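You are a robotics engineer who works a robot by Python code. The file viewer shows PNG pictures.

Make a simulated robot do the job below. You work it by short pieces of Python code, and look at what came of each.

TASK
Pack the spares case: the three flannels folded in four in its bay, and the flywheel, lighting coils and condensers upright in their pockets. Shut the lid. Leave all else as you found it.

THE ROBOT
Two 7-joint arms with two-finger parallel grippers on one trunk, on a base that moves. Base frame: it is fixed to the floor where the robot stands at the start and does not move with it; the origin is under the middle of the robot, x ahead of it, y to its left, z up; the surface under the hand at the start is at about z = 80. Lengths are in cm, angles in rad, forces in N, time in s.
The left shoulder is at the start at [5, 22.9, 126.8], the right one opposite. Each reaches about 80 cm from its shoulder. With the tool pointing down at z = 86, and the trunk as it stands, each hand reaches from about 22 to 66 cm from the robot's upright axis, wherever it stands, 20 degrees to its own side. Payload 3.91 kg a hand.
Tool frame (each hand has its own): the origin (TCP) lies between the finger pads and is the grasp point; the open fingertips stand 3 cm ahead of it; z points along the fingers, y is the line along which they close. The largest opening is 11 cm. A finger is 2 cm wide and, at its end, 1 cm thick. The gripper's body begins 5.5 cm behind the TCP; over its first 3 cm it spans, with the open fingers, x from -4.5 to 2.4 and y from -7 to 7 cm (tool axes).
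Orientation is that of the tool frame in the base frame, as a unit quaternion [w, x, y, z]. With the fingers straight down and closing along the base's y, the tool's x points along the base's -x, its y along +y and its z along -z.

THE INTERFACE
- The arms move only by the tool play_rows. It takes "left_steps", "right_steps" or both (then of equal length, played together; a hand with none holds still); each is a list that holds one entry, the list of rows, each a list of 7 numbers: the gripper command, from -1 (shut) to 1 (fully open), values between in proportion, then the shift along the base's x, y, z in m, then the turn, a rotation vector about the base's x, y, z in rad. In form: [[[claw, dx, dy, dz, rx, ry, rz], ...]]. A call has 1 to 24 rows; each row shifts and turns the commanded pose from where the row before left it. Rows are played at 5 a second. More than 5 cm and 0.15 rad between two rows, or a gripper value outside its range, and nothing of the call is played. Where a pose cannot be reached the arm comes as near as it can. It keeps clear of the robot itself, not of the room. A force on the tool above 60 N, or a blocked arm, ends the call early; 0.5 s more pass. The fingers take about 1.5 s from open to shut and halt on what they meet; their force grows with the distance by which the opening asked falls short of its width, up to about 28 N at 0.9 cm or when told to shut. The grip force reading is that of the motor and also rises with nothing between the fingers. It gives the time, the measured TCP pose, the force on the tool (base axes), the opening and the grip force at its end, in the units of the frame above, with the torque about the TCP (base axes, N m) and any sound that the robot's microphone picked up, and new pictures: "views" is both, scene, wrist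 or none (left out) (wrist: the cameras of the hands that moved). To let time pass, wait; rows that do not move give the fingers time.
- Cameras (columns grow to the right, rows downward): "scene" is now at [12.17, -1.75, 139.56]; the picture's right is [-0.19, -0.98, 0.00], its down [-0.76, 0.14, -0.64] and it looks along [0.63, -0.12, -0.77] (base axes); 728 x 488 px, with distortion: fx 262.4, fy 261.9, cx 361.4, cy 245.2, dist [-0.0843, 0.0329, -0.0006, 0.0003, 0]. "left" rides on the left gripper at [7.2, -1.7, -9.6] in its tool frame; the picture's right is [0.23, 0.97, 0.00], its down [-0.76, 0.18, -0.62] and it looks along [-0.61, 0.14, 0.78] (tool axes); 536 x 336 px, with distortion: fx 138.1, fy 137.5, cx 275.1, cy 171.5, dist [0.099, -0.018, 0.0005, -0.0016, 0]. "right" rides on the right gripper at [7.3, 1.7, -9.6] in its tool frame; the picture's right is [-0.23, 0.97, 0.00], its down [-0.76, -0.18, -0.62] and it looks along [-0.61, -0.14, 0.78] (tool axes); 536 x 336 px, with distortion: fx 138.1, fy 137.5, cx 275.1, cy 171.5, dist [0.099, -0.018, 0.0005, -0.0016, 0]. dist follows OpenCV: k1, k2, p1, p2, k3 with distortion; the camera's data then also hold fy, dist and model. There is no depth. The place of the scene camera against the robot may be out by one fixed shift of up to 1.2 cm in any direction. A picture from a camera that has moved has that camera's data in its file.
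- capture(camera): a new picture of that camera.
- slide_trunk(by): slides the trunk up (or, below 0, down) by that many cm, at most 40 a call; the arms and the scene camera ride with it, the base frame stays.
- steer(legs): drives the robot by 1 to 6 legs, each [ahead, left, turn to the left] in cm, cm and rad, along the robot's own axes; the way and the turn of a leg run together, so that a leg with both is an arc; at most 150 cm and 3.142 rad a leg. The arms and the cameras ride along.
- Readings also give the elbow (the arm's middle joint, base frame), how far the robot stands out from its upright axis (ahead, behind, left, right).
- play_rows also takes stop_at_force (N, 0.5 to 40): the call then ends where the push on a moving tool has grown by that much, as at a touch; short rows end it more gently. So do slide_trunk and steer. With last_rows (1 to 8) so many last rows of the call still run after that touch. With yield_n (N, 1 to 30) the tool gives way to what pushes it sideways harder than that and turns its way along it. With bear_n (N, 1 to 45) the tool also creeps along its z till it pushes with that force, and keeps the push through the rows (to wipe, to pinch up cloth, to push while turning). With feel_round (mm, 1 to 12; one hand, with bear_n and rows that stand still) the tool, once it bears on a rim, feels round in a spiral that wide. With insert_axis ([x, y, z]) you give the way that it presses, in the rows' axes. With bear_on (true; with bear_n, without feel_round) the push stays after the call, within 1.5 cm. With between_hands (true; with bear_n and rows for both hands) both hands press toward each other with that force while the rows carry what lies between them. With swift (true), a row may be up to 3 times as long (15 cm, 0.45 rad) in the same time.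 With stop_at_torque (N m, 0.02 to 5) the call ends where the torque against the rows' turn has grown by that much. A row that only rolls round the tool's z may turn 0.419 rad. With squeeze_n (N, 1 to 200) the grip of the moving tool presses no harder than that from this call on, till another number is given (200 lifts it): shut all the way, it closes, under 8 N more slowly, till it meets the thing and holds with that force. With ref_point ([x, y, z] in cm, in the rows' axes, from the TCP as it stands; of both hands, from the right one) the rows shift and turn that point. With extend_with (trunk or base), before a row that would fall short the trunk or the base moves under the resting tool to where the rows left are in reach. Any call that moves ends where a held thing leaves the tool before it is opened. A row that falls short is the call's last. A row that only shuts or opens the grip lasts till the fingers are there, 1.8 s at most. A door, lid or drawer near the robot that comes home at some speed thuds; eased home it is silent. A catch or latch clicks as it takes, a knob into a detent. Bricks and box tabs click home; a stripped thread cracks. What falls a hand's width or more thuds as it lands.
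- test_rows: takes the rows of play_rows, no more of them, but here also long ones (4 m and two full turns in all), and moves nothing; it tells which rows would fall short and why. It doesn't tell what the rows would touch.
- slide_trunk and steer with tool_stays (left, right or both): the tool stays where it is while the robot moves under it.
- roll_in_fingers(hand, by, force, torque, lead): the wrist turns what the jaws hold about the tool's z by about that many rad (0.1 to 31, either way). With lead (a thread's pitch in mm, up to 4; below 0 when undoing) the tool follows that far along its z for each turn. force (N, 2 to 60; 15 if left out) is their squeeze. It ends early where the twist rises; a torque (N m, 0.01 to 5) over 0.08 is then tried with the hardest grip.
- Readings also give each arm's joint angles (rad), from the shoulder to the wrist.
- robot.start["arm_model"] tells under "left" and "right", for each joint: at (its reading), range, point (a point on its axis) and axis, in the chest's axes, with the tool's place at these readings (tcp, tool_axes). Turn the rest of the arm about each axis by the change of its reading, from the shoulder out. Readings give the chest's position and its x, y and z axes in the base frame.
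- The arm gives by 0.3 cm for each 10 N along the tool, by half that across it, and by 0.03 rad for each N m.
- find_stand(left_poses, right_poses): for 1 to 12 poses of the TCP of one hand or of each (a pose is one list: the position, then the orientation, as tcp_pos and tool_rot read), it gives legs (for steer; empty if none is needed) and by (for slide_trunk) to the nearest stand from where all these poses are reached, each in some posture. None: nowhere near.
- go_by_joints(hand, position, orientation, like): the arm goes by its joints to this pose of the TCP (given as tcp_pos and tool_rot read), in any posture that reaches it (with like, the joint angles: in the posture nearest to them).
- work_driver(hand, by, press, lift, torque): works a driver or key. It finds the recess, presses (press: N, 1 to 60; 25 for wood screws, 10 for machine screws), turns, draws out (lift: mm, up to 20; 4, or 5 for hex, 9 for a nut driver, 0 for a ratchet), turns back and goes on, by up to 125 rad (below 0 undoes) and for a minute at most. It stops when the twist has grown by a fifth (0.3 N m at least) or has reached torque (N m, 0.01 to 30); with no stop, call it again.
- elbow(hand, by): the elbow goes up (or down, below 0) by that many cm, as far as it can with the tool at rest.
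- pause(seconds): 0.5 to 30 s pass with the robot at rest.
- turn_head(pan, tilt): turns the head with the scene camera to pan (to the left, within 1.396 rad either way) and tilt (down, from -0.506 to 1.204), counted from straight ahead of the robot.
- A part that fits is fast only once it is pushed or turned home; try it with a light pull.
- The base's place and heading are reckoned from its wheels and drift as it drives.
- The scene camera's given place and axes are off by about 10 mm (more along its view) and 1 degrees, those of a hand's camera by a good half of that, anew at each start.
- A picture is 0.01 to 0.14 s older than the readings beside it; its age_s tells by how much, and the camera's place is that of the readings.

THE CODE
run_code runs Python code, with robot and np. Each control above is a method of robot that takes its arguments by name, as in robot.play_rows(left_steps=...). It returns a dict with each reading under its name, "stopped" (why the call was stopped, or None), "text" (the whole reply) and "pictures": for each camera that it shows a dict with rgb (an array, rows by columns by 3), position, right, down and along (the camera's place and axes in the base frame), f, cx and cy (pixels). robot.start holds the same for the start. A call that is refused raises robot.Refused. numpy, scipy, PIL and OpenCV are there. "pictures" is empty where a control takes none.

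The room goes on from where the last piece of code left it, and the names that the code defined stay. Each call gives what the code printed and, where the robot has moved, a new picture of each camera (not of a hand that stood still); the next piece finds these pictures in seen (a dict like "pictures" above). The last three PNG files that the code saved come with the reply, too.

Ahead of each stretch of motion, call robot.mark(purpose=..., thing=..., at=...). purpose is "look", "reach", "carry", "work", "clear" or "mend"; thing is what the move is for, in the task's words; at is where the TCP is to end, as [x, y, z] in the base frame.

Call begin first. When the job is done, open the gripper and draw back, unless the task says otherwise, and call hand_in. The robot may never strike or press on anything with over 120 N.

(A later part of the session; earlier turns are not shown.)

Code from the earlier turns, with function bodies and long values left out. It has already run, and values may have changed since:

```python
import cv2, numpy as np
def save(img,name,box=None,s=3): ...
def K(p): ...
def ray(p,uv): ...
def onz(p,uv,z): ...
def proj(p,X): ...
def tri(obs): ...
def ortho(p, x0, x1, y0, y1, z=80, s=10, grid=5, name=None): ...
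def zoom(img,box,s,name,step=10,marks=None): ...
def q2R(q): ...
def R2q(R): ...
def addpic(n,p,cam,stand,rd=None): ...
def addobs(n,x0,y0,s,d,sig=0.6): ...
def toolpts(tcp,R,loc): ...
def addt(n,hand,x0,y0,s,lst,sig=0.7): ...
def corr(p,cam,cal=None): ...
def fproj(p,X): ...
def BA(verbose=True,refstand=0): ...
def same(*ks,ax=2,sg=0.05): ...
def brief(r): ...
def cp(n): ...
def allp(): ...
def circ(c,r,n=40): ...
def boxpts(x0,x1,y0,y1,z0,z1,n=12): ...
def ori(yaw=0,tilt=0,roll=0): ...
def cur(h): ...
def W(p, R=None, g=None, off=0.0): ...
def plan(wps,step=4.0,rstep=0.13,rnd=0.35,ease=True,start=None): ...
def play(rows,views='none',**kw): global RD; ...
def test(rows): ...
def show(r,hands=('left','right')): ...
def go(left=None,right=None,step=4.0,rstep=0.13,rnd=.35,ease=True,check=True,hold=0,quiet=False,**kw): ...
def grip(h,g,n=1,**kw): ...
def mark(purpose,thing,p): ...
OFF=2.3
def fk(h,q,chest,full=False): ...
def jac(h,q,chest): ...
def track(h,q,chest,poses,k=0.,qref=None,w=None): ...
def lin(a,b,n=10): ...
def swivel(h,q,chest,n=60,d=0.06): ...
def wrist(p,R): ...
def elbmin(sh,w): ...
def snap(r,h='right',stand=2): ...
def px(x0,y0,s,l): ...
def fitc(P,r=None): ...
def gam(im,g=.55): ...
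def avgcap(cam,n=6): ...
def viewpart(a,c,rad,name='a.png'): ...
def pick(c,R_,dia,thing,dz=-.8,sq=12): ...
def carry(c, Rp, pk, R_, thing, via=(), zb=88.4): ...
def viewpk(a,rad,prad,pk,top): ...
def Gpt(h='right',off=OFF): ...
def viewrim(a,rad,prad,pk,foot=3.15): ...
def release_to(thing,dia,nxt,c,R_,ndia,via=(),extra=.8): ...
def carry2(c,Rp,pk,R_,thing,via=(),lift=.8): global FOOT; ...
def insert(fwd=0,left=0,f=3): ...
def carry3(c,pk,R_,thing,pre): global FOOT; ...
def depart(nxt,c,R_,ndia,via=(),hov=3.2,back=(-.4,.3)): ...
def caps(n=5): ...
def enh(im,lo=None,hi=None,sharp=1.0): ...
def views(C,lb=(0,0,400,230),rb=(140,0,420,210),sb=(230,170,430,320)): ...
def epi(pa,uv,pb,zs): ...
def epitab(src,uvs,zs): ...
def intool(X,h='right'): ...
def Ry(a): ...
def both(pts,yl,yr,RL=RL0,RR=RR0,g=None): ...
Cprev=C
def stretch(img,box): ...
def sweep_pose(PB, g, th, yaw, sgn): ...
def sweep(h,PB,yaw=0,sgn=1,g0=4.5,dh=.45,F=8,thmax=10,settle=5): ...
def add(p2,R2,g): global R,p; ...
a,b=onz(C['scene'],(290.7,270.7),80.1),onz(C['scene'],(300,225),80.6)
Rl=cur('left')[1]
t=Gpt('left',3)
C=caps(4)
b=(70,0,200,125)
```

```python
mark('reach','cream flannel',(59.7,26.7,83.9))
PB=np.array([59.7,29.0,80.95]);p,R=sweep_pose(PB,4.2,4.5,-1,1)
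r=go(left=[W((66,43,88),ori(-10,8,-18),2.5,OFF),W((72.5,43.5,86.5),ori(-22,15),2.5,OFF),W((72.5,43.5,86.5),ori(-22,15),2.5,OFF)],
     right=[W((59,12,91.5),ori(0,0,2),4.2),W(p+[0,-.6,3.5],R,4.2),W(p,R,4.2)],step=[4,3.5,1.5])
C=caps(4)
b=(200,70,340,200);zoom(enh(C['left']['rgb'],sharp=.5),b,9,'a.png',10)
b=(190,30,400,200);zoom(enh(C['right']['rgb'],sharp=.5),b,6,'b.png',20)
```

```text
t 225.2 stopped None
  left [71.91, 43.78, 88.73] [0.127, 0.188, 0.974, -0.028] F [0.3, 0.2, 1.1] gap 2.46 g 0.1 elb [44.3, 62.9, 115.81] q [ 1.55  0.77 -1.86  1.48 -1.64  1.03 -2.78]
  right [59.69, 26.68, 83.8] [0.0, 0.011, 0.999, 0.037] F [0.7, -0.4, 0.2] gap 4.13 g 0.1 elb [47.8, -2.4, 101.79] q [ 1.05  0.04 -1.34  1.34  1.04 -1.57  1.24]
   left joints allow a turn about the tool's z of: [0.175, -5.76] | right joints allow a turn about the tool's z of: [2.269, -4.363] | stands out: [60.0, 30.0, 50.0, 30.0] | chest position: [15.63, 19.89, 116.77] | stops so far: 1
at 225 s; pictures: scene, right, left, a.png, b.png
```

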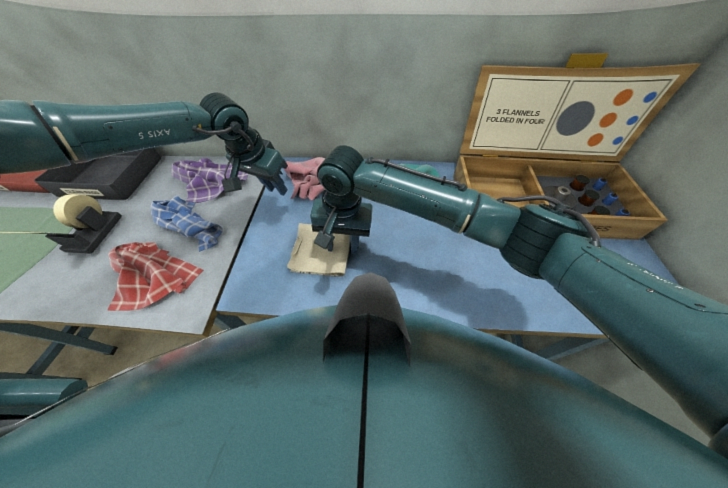

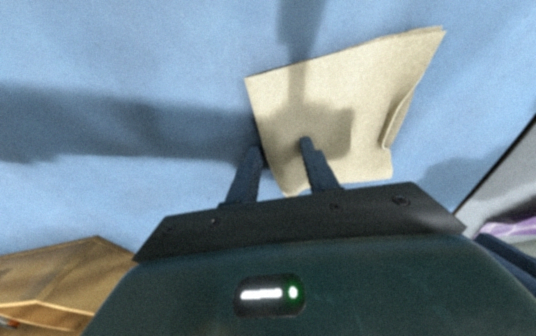

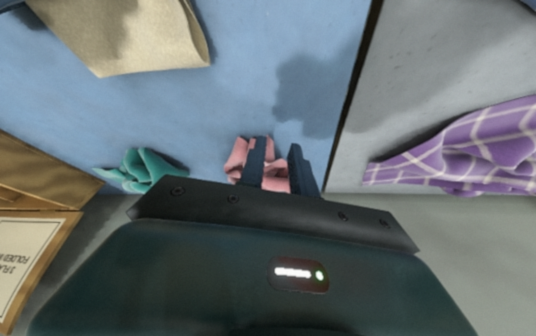

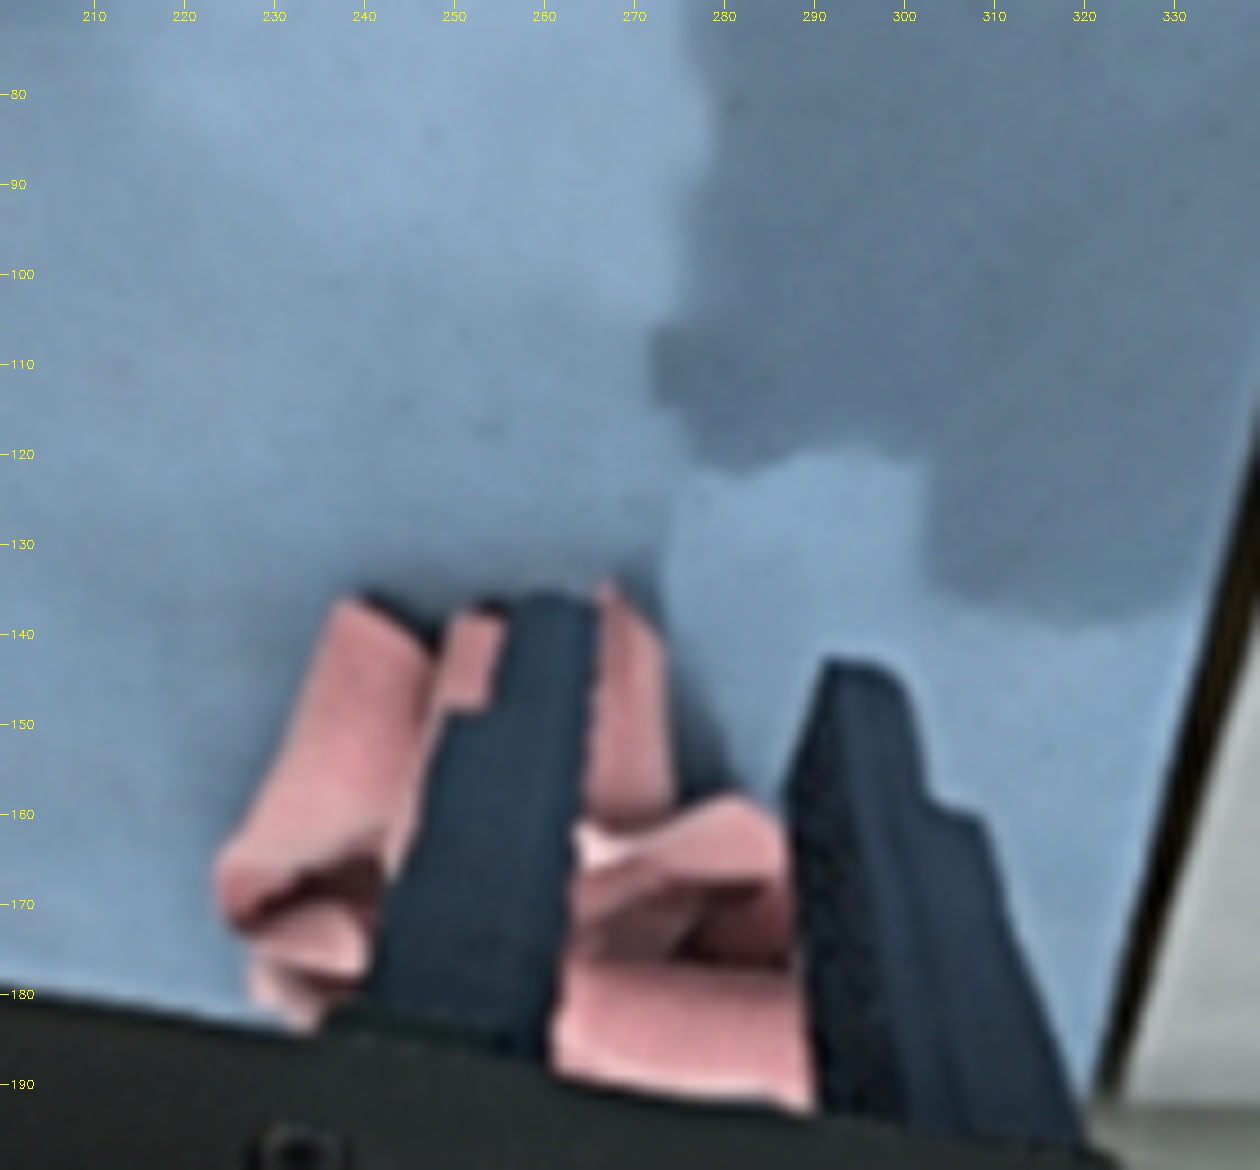

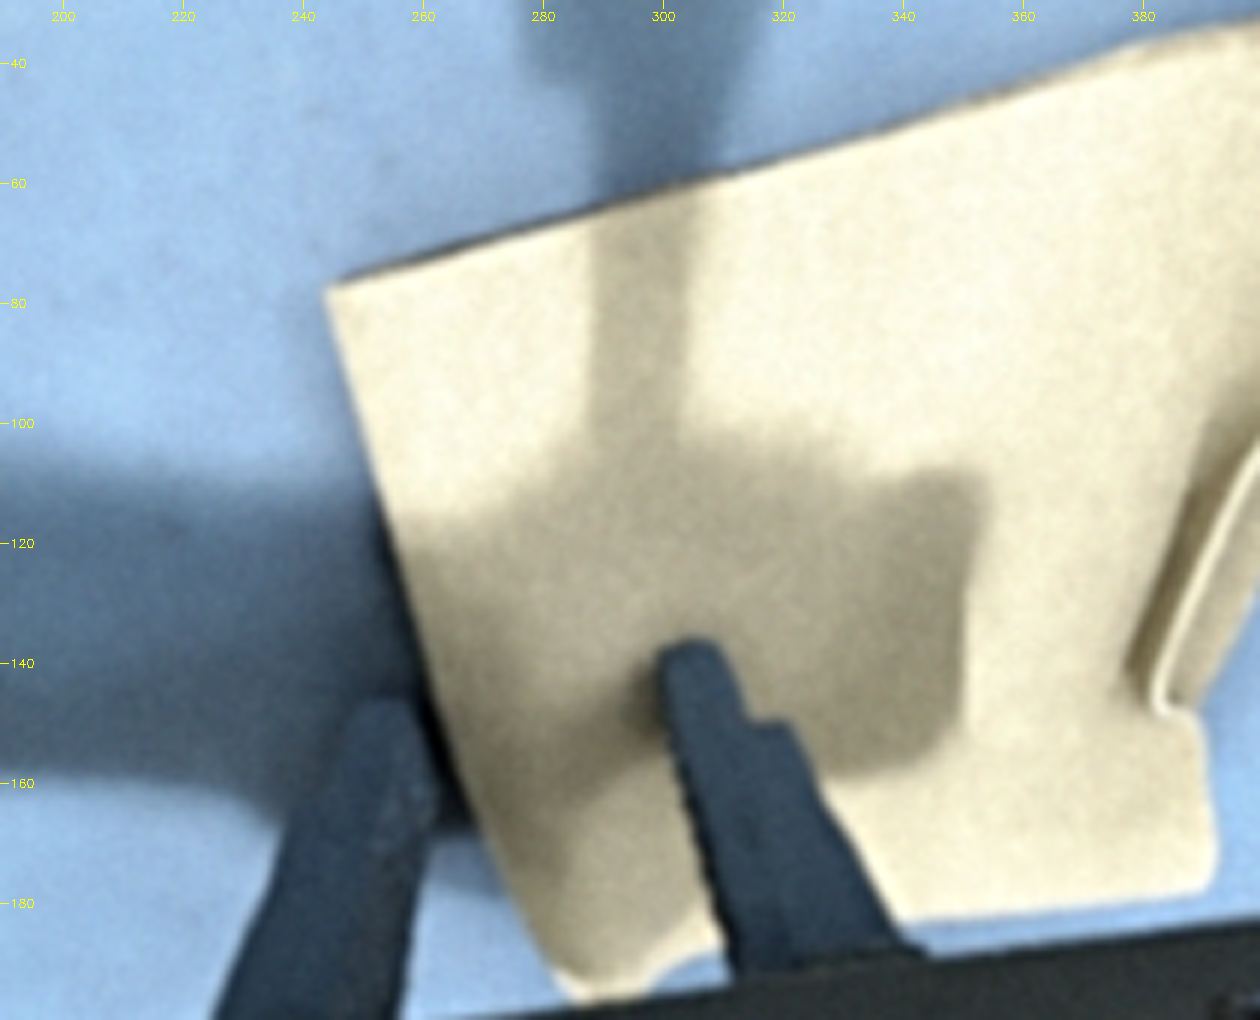

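```python
Cpink=C
def sweep2(h,yaw,sgn,g0,th0,th1,F=4,gend=.8):
    # hand is near touch, open g0: bear down, then shut with the inner finger at rest
    r=play({h:[[g0/5.5-1,0,0,0,0,0,0]]*4},bear_n=F);print('touch',r[h+'_tcp_pos'],r[h+'_ft_force'])
    p,R=cur(h);PB=p+R.apply([0,sgn*g0/2,3]);rows=[]
    n=int(round((g0-gend)/.55))
    for g,th in zip(np.linspace(g0,gend,n+1)[1:],np.linspace(th0,th1,n+1)[1:]):
        p2,R2=sweep_pose(PB,g,th,yaw,sgn)
        rows.append([g/5.5-1,*map(float,(p2-p)/100),*map(float,(R2*R.inv()).as_rotvec())]);p,R=p2,R2
    rows+=[[-1,0,0,0,0,0,0]]*2
    r=play({h:rows});show(r,[h]);return r
mark('reach','cream flannel',(59.7,28.4,83.6))
r=sweep2('right',-1,1,4.2,4.2,6)
C=caps(4)
b=(200,40,420,210);zoom(enh(C['right']['rgb'],sharp=.5),b,6,'a.png',20)
b=(275,205,365,285);zoom(enh(C['scene']['rgb'],sharp=.5),b,12,'b.png',10)
b=(0,0,240,120);zoom(enh(C['left']['rgb'],sharp=.5),b,5,'c.png',20)
```

```text
touch [59.7, 26.7, 83.38] [-0.2, -0.8, 5.0]
t 228.5 stopped None
  right [59.73, 28.37, 83.69] [0.002, 0.009, 0.998, 0.057] F [0.3, -2.2, 7.3] gap 0.5 g 19.2 elb [47.6, -1.3, 101.6] q [ 1.04  0.01 -1.33  1.31  1.03 -1.53  1.23]
   right joints allow a turn about the tool's z of: [2.269, -4.363] | stands out: [60.0, 30.0, 50.0, 30.0] | chest position: [15.59, 19.87, 116.78] | stops so far: 1
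at 229 s; pictures: scene, right, a.png, b.png, c.png
```

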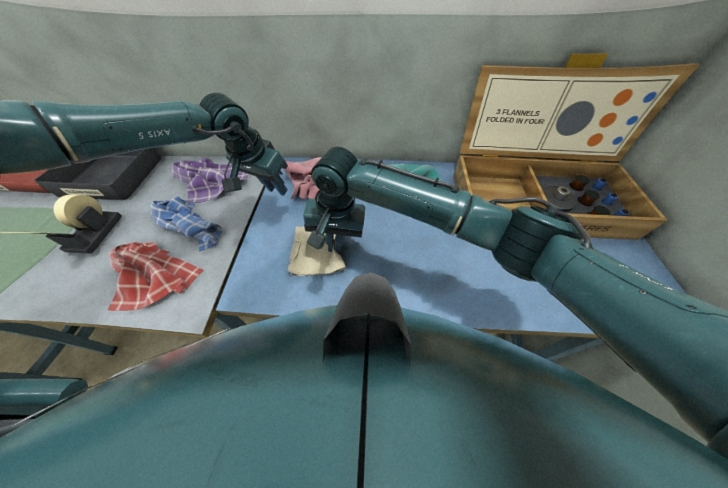

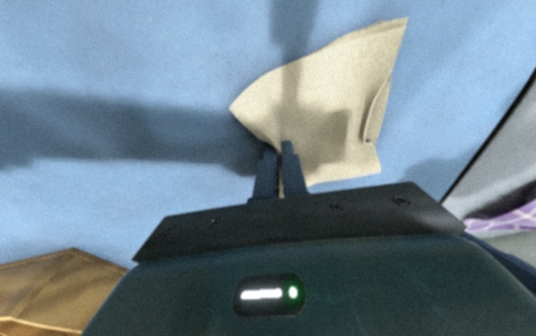

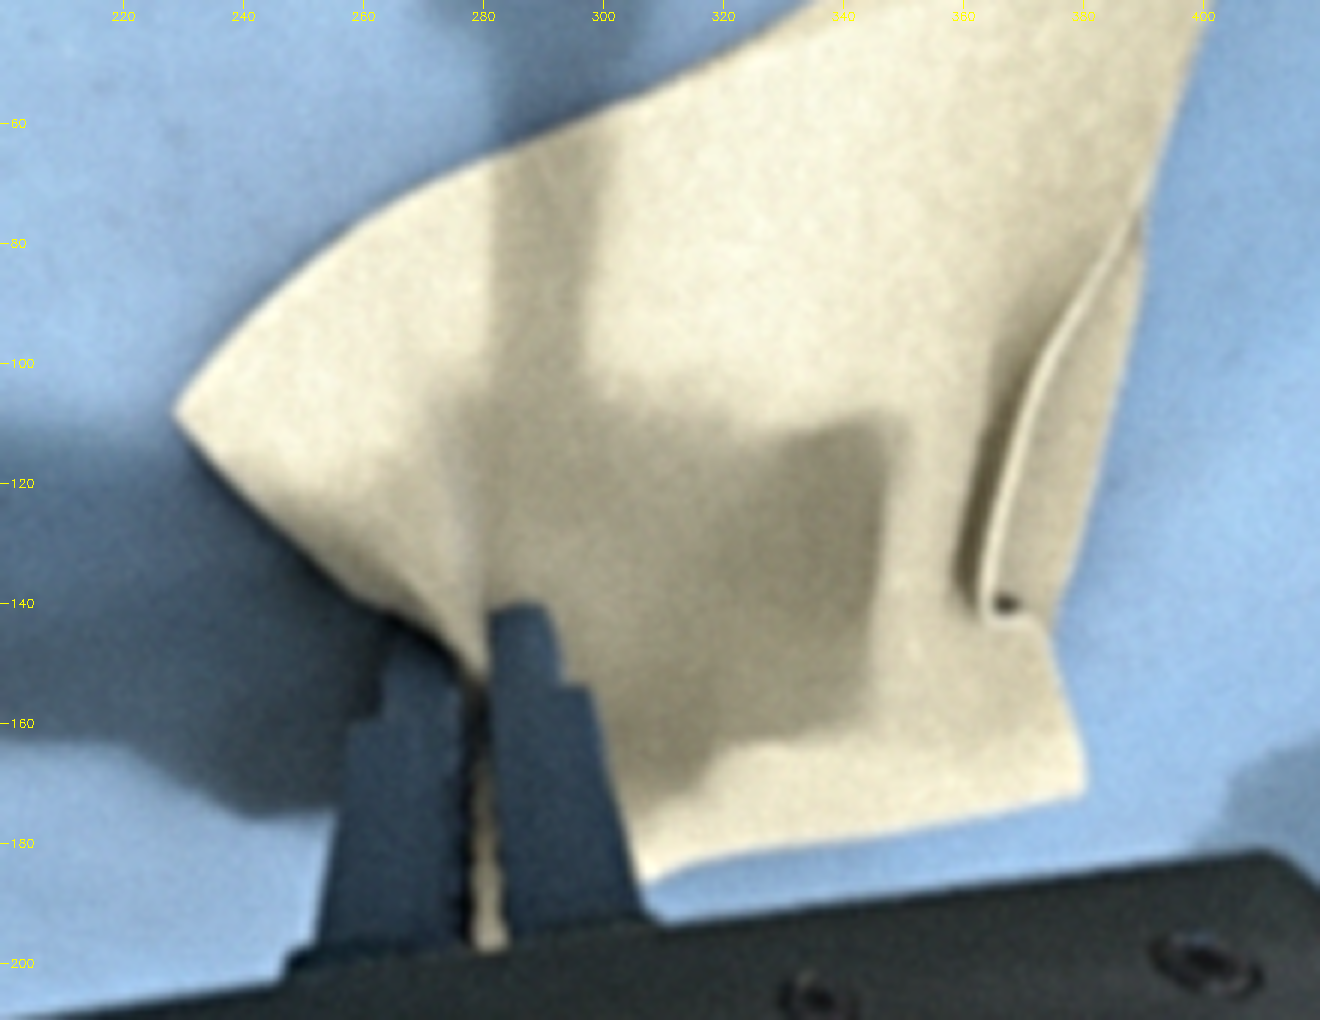

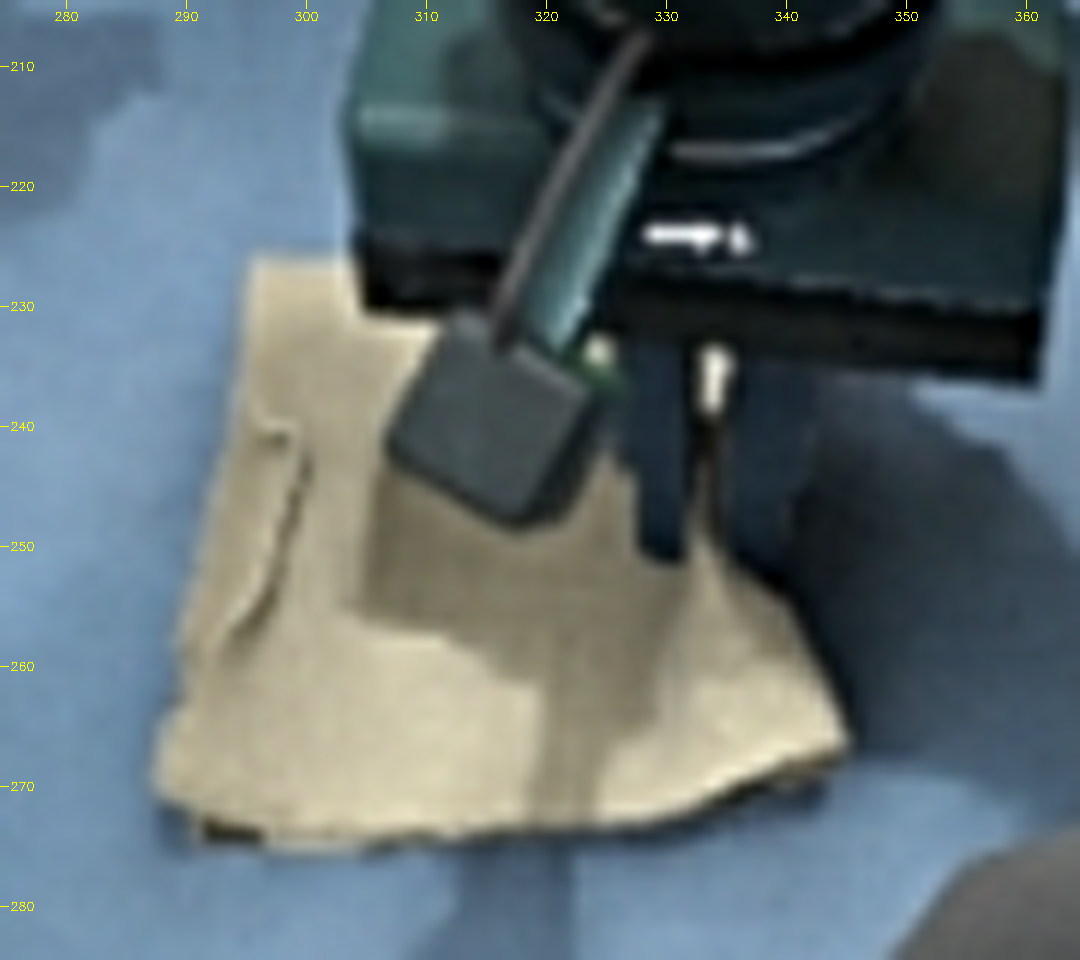

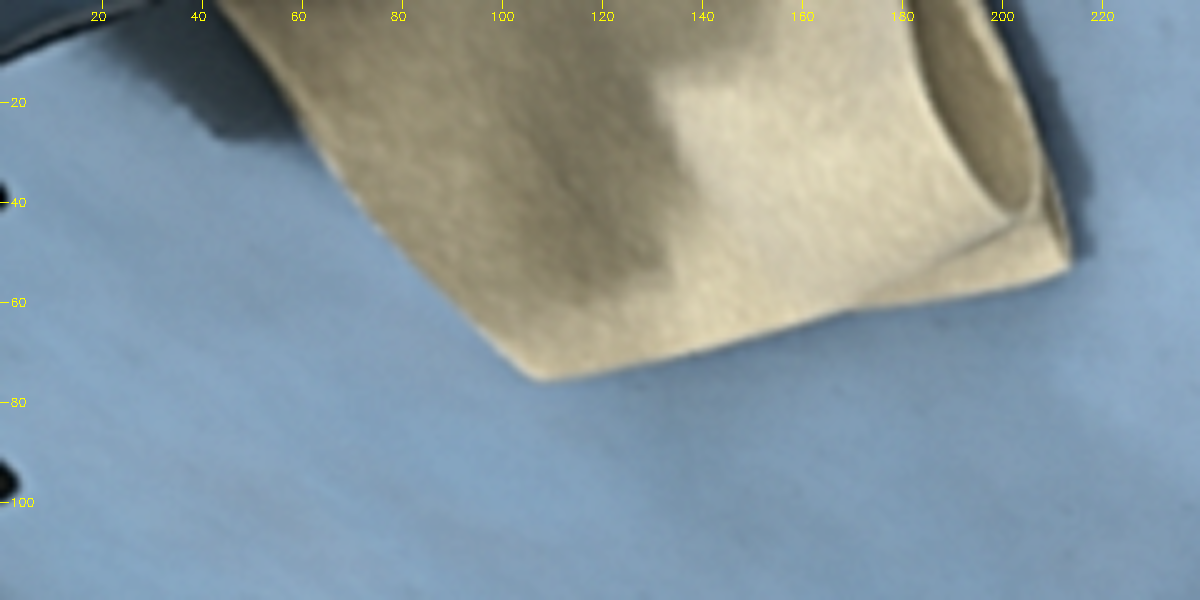

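```python
mark('carry','cream flannel',(74,3,101))
r=go(right=[W((59.8,29.5,85),ori(-1,0,3),None,3),W((62,27,92),ori(-1,0,0),None,3),W((75,4,98.5),ori(-1,4,0),None,3)],step=[1.5,2.2,2.8],hold=3)
C=caps(4)
b=(200,30,400,210);zoom(enh(C['right']['rgb'],sharp=.5),b,6,'a.png',20)
b=(390,110,560,250);zoom(enh(C['scene']['rgb'],sharp=.5),b,8,'b.png',10)
b=(0,60,200,220);zoom(enh(C['left']['rgb'],sharp=.5),b,5,'c.png',20)
```

```text
t 232.8 stopped None
  right [74.7, 3.96, 101.07] [0.036, 0.008, 0.999, -0.005] F [-0.3, -0.3, -0.3] gap 0.36 g 27.5 elb [49.69, -12.89, 112.52] q [ 1.4   0.38 -1.12  1.15  1.2  -1.79  0.7 ]
   right joints allow a turn about the tool's z of: [2.443, -3.665] | stands out: [63.0, 30.0, 50.0, 40.0] | chest position: [15.63, 19.89, 116.82] | stops so far: 1
at 234 s; pictures: scene, right, a.png, b.png, c.png
```

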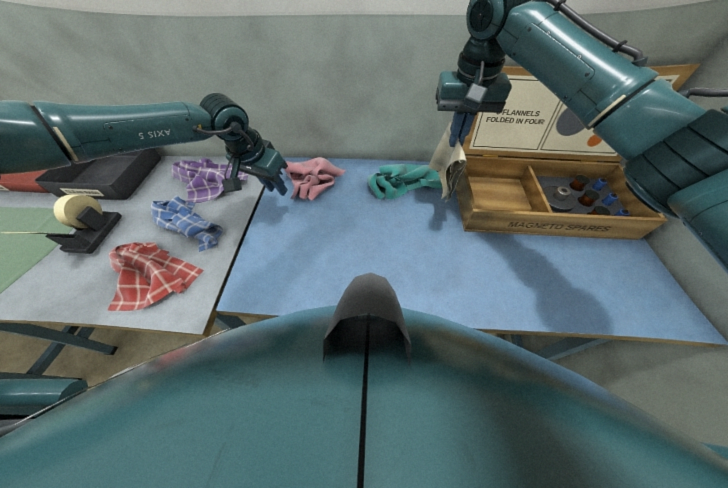

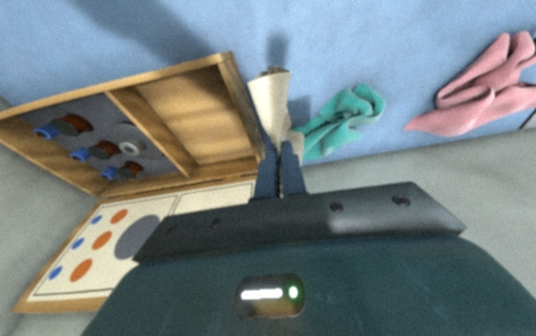

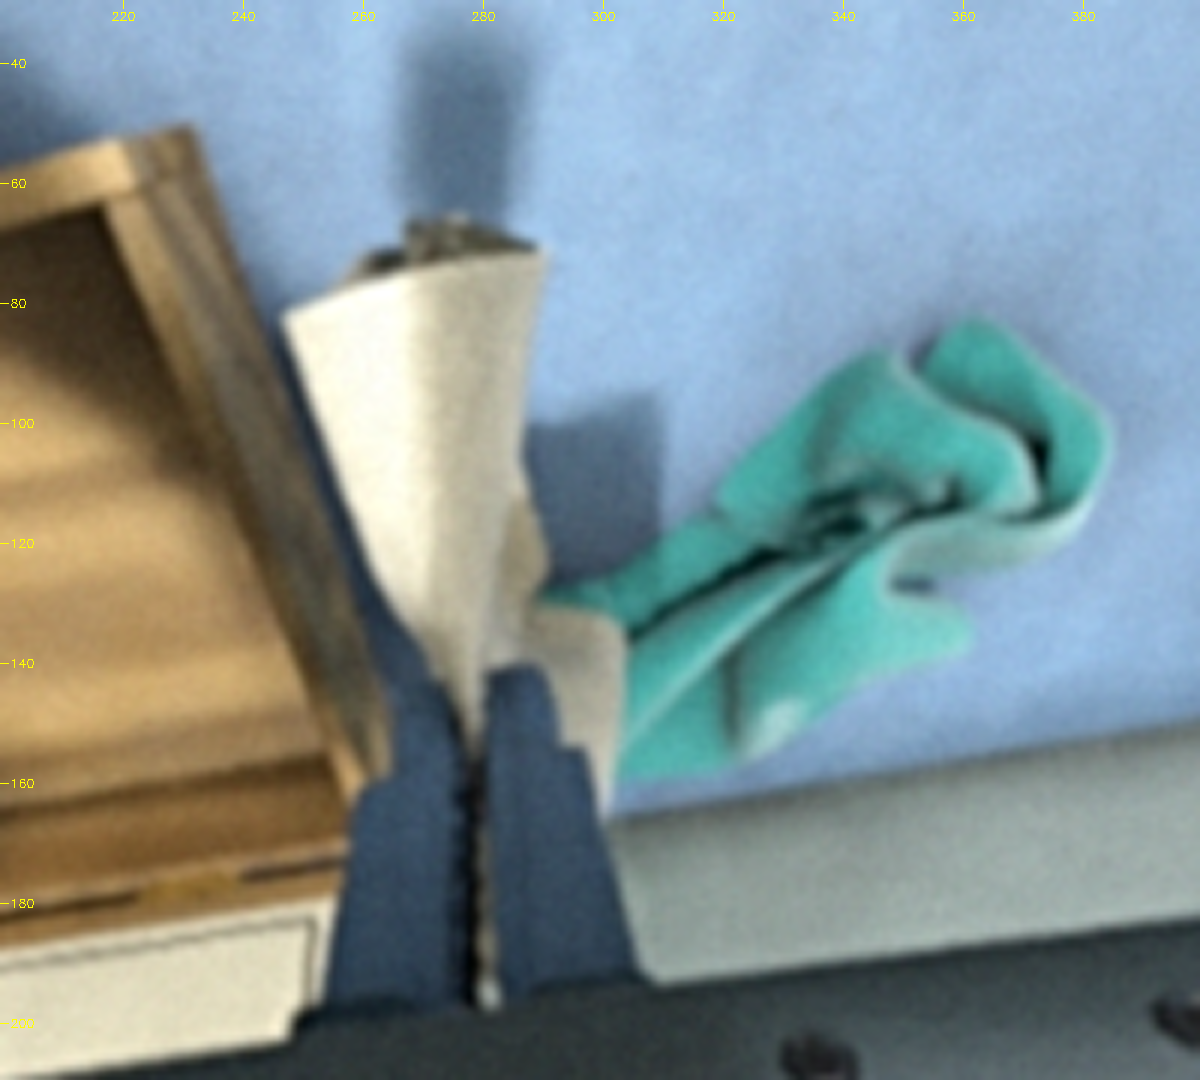

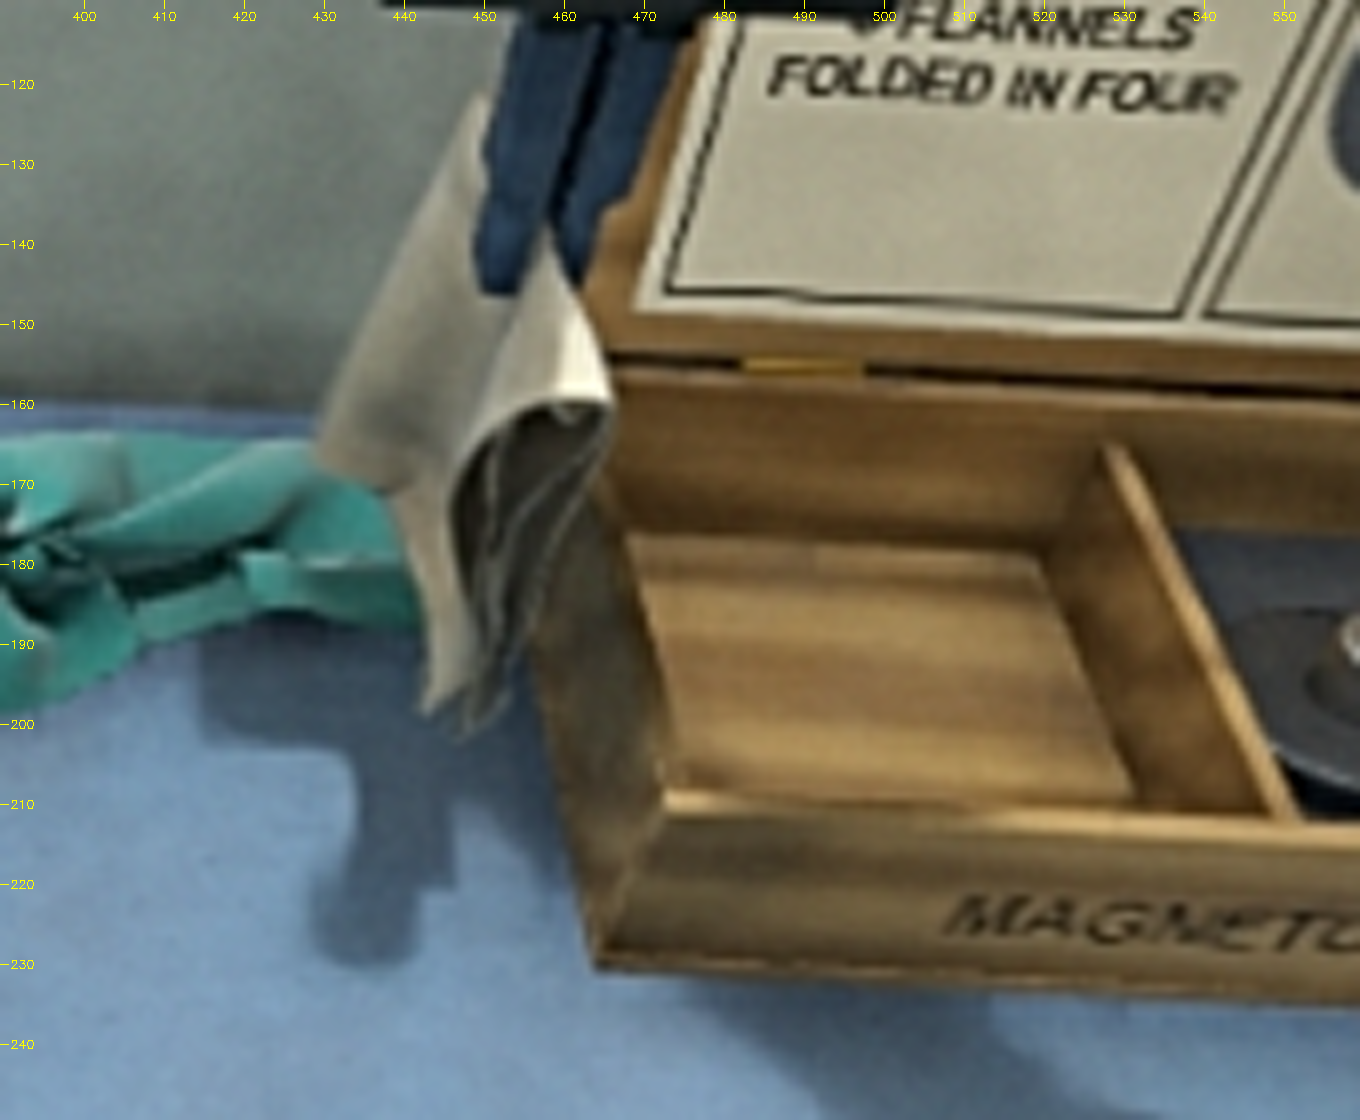

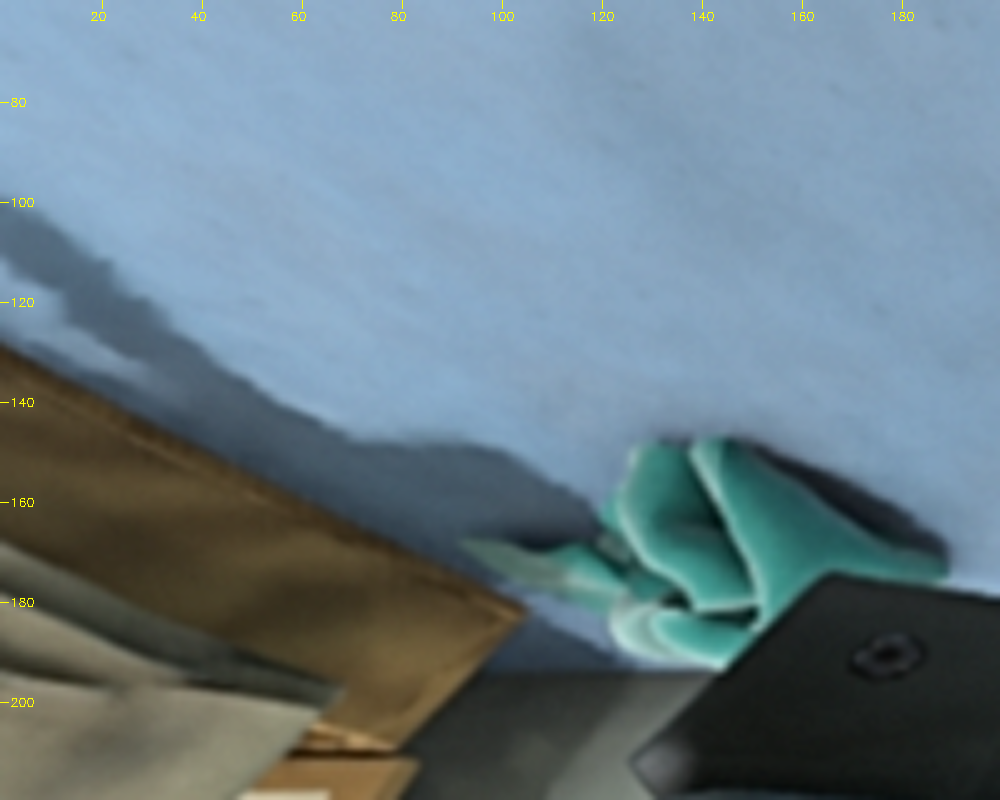

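```python
print(tri([(C['scene'],(447,202)),(C['right'],(270,66))]),tri([(C['scene'],(429,167)),(C['right'],(303,134))]),tri([(C['scene'],(466,159.5)),(C['right'],(247,82))]))
print(Gpt('right',3))
for uv in [(472.5,209.5),(549,212),(528,165)]:print(onz(C['scene'],uv,86.8))
print(onz(C['right'],(217,63),86.8))
for tilt,ln in [(6,15),(10,20),(12,25),(15,25)]:
    rows,_=plan({'right':[W((77.3,-16,82.8),ori(-1,tilt,ln),None,3)]},30,1);print(tilt,ln,test(rows))
```

```text
(array([69.321,  3.934, 86.713]), [0.214524690519124, 0.21452469051911952]) (array([78.855,  7.186, 88.72 ]), [0.024302792409039962, 0.024302792409042925]) (array([68.652,  3.104, 98.619]), [0.004206952972051093, 0.004206952972050646])
[74.916  3.928 98.078]
[67.134 -1.567 86.8  ]
[ 67.215 -18.694  86.8  ]
[ 83.573 -19.271  86.8  ]
[67.583 -2.377 86.8  ]
6 15 every row is in reach
10 20 every row is in reach
12 25 every row is in reach
15 25 every row is in reach
at 234 s; pictures: scene
```

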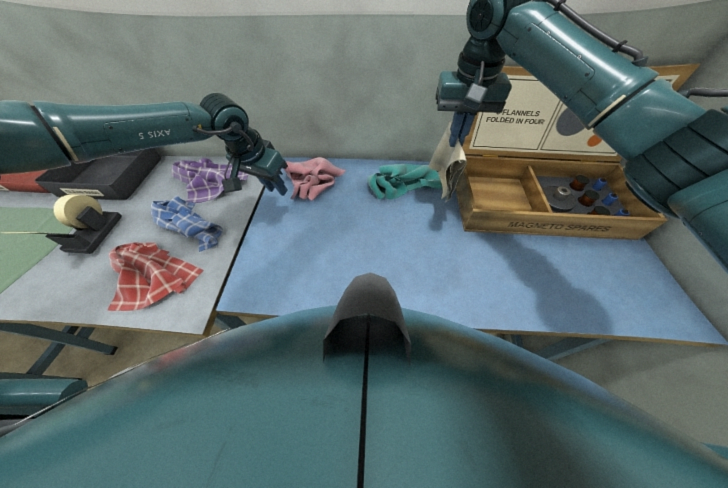

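```python
ortho(C['right'],62,92,-28,8,86.8,30,2,'a.png');ortho(C['scene'],62,92,-28,8,86.8,30,2,'b.png')
```

```text
at 234 s; pictures: a.png, b.png
```

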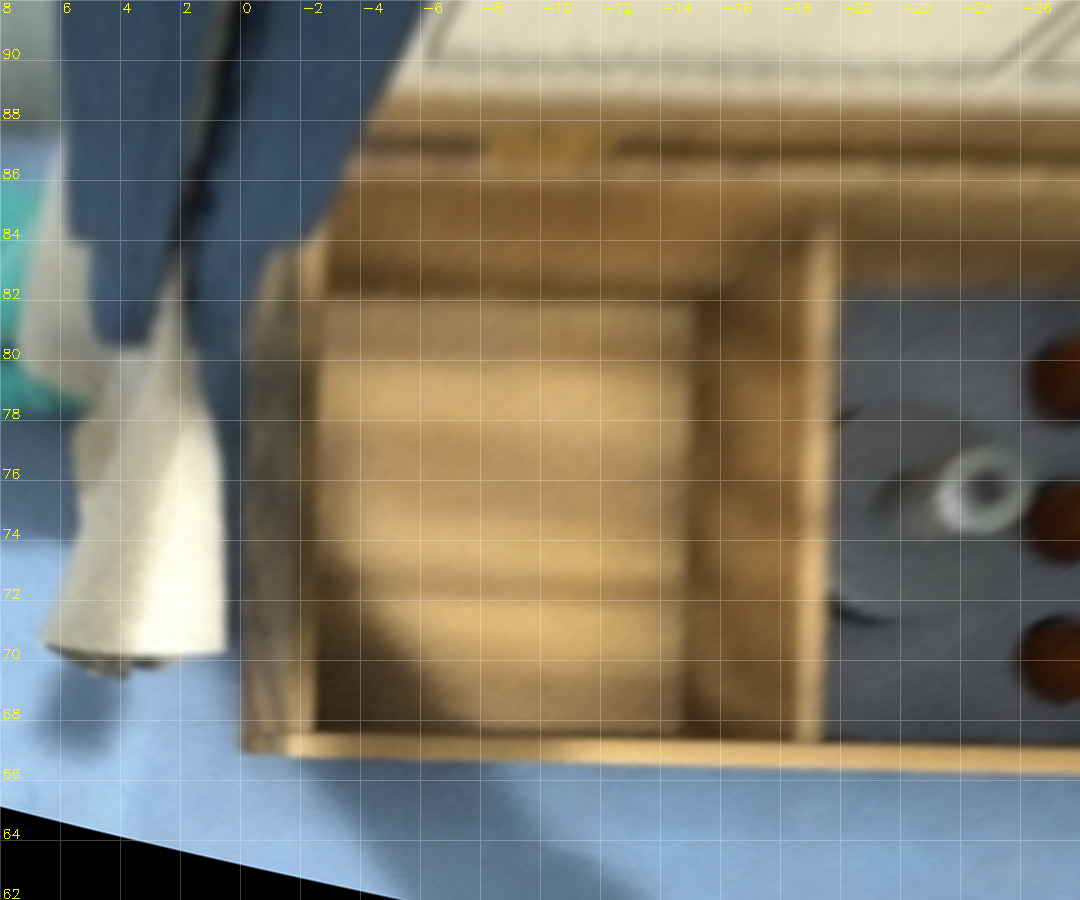

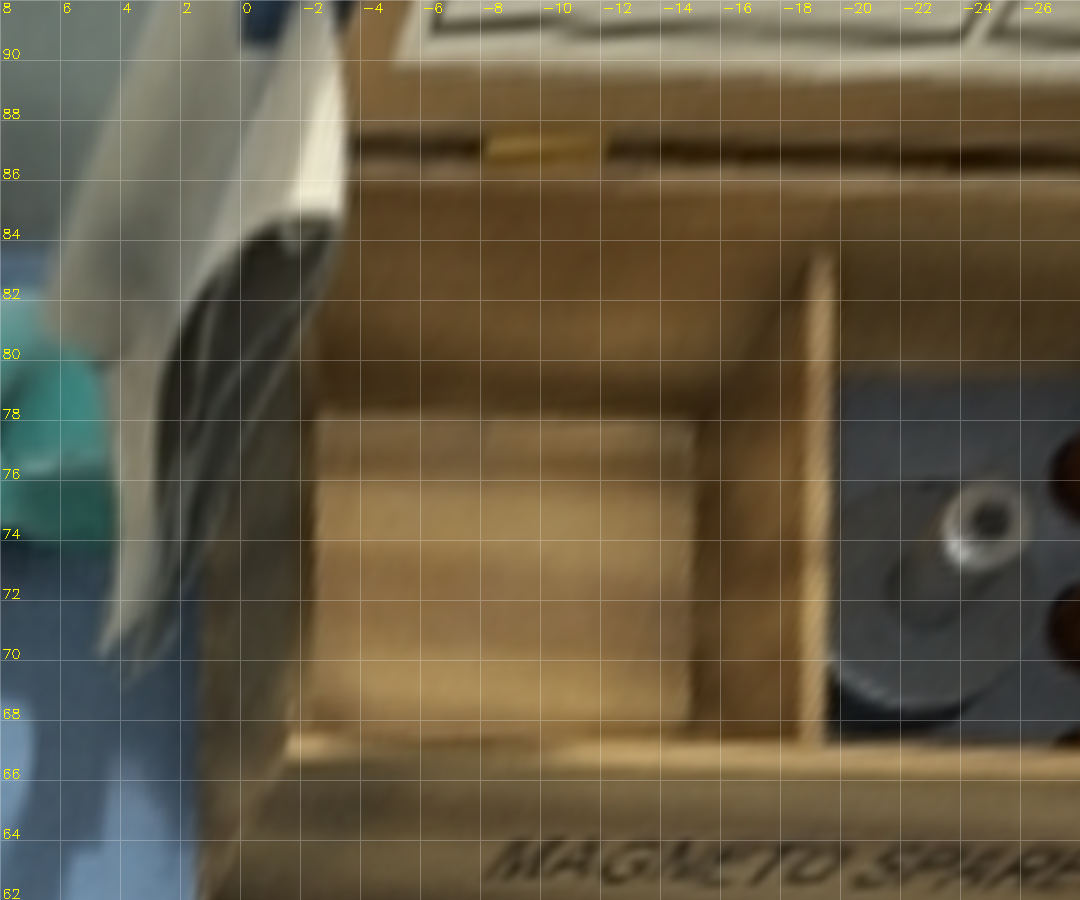

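```python
mark('carry','cream flannel',(77,-17,85.4))
r=go(right=[W((77,-5.5,98.6),ori(-1,5,0),None,3),W((77.1,-7,93.3),ori(-1,5,0),None,3),W((77.1,-9.3,90.6),ori(-1,5,5),None,3),W((77.1,-16,82.8),ori(-1,6,24),None,3)],step=[2.2,1.7,1.4,1.4],hold=1)
C=caps(4)
b=(190,30,420,210);zoom(enh(C['right']['rgb'],sharp=.5),b,6,'a.png',20)
b=(440,130,580,240);zoom(enh(C['scene']['rgb'],sharp=.5),b,8,'b.png',10)
```

```text
t 238.7 stopped None
  right [76.8, -17.14, 85.56] [0.053, -0.005, 0.976, 0.209] F [-0.4, -1.2, -0.6] gap 0.36 g 28.0 elb [45.9, -18.22, 107.21] q [ 1.16  0.56 -0.91  0.48  1.47 -1.44 -0.23]
   right joints allow a turn about the tool's z of: [3.142, -2.793] | stands out: [65.0, 30.0, 50.0, 50.0] | chest position: [15.63, 19.87, 116.85] | stops so far: 1
at 239 s; pictures: scene, right, a.png, b.png
```

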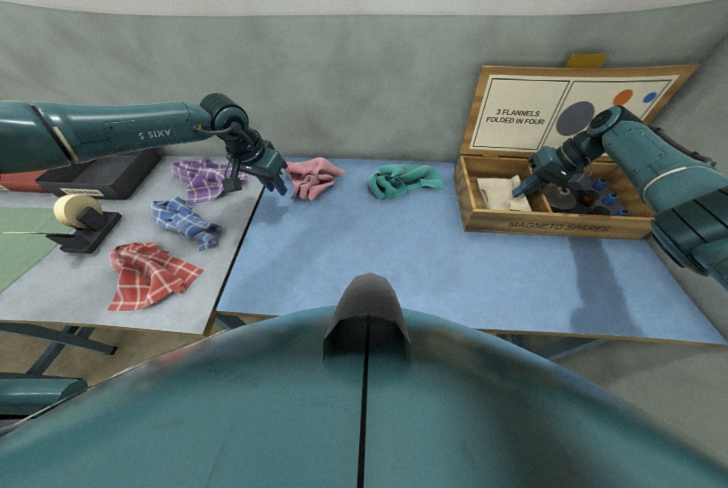

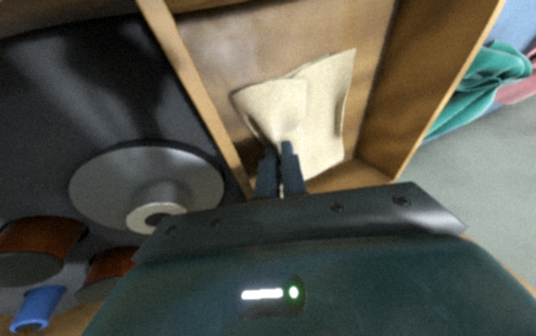

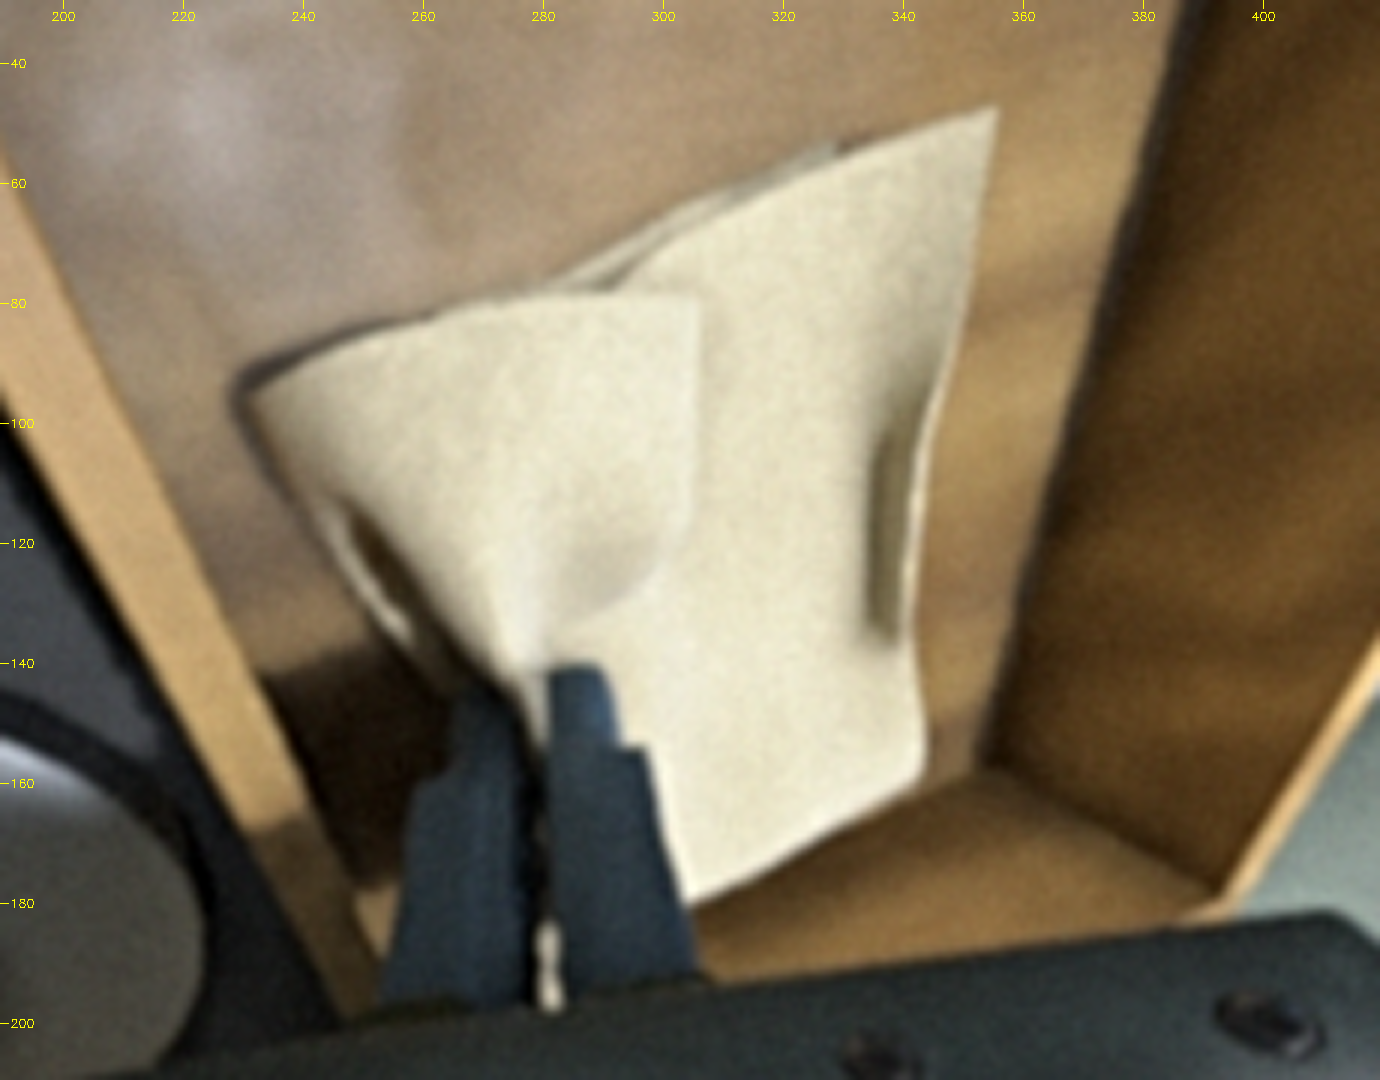

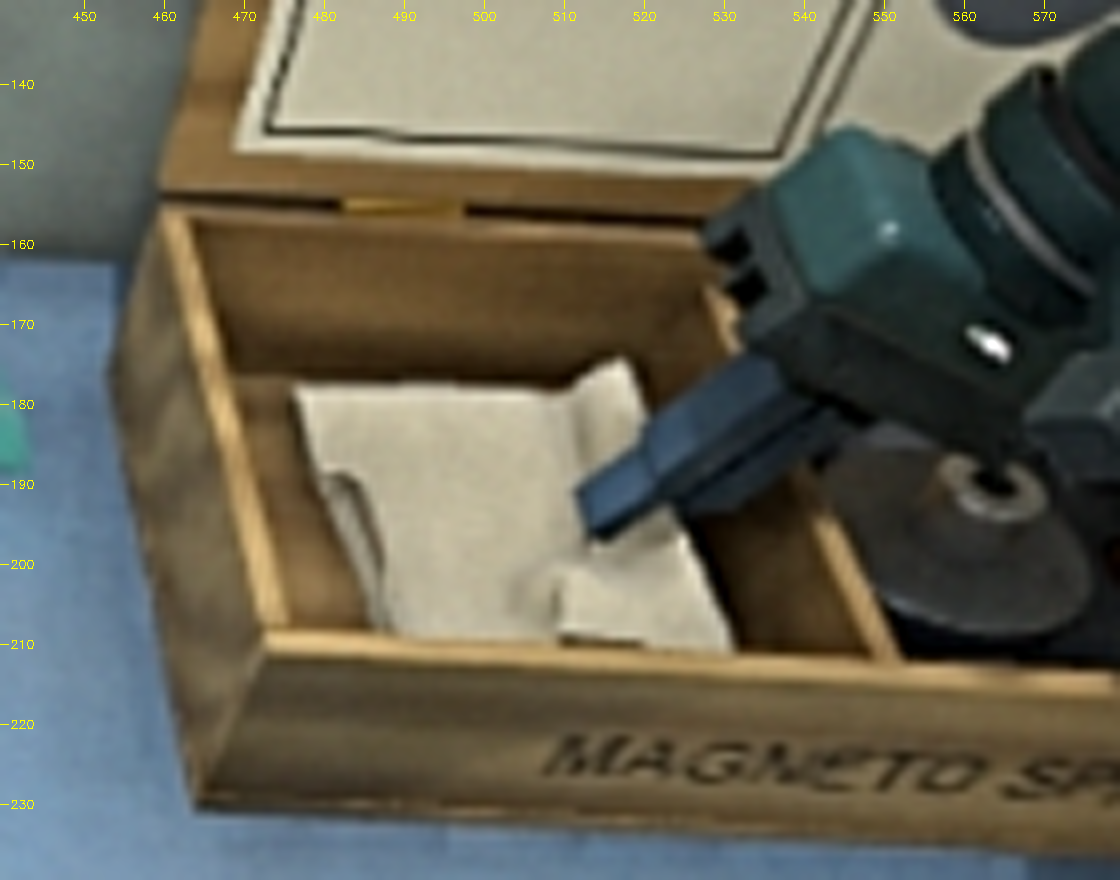

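```python
mark('clear','cream flannel',(76,-17,93))
Rr=cur('right')[1];t=Gpt('right',3);ax=Rr.apply([0,0,1])
r=go(right=[W(t,Rr,1.6,3)],quiet=True,hold=1)
r=go(right=[W(t-3*ax,Rr,1.6,3),W((76.5,-15,90.5),ori(-1,6,12),2.2,3)],step=[1.2,2],hold=1)
C=caps(4)
b=(190,30,420,210);zoom(enh(C['right']['rgb'],sharp=.5),b,6,'a.png',20)
b=(440,130,580,240);zoom(enh(C['scene']['rgb'],sharp=.5),b,8,'b.png',10)
ortho(C['right'],66,88,-23,0,81.5,35,2,'c.png')
```

```text
t 241.5 stopped None
  right [76.21, -15.58, 93.41] [0.051, 0.005, 0.993, 0.105] F [-0.4, -0.8, -0.4] gap 2.17 g 0.0 elb [44.4, -21.7, 109.6] q [ 1.23  0.7  -1.01  0.93  1.35 -1.54  0.15]
   right joints allow a turn about the tool's z of: [2.793, -3.142] | stands out: [64.0, 30.0, 50.0, 49.0] | chest position: [15.63, 19.88, 116.83] | stops so far: 1
at 242 s; pictures: scene, right, a.png, b.png, c.png
```

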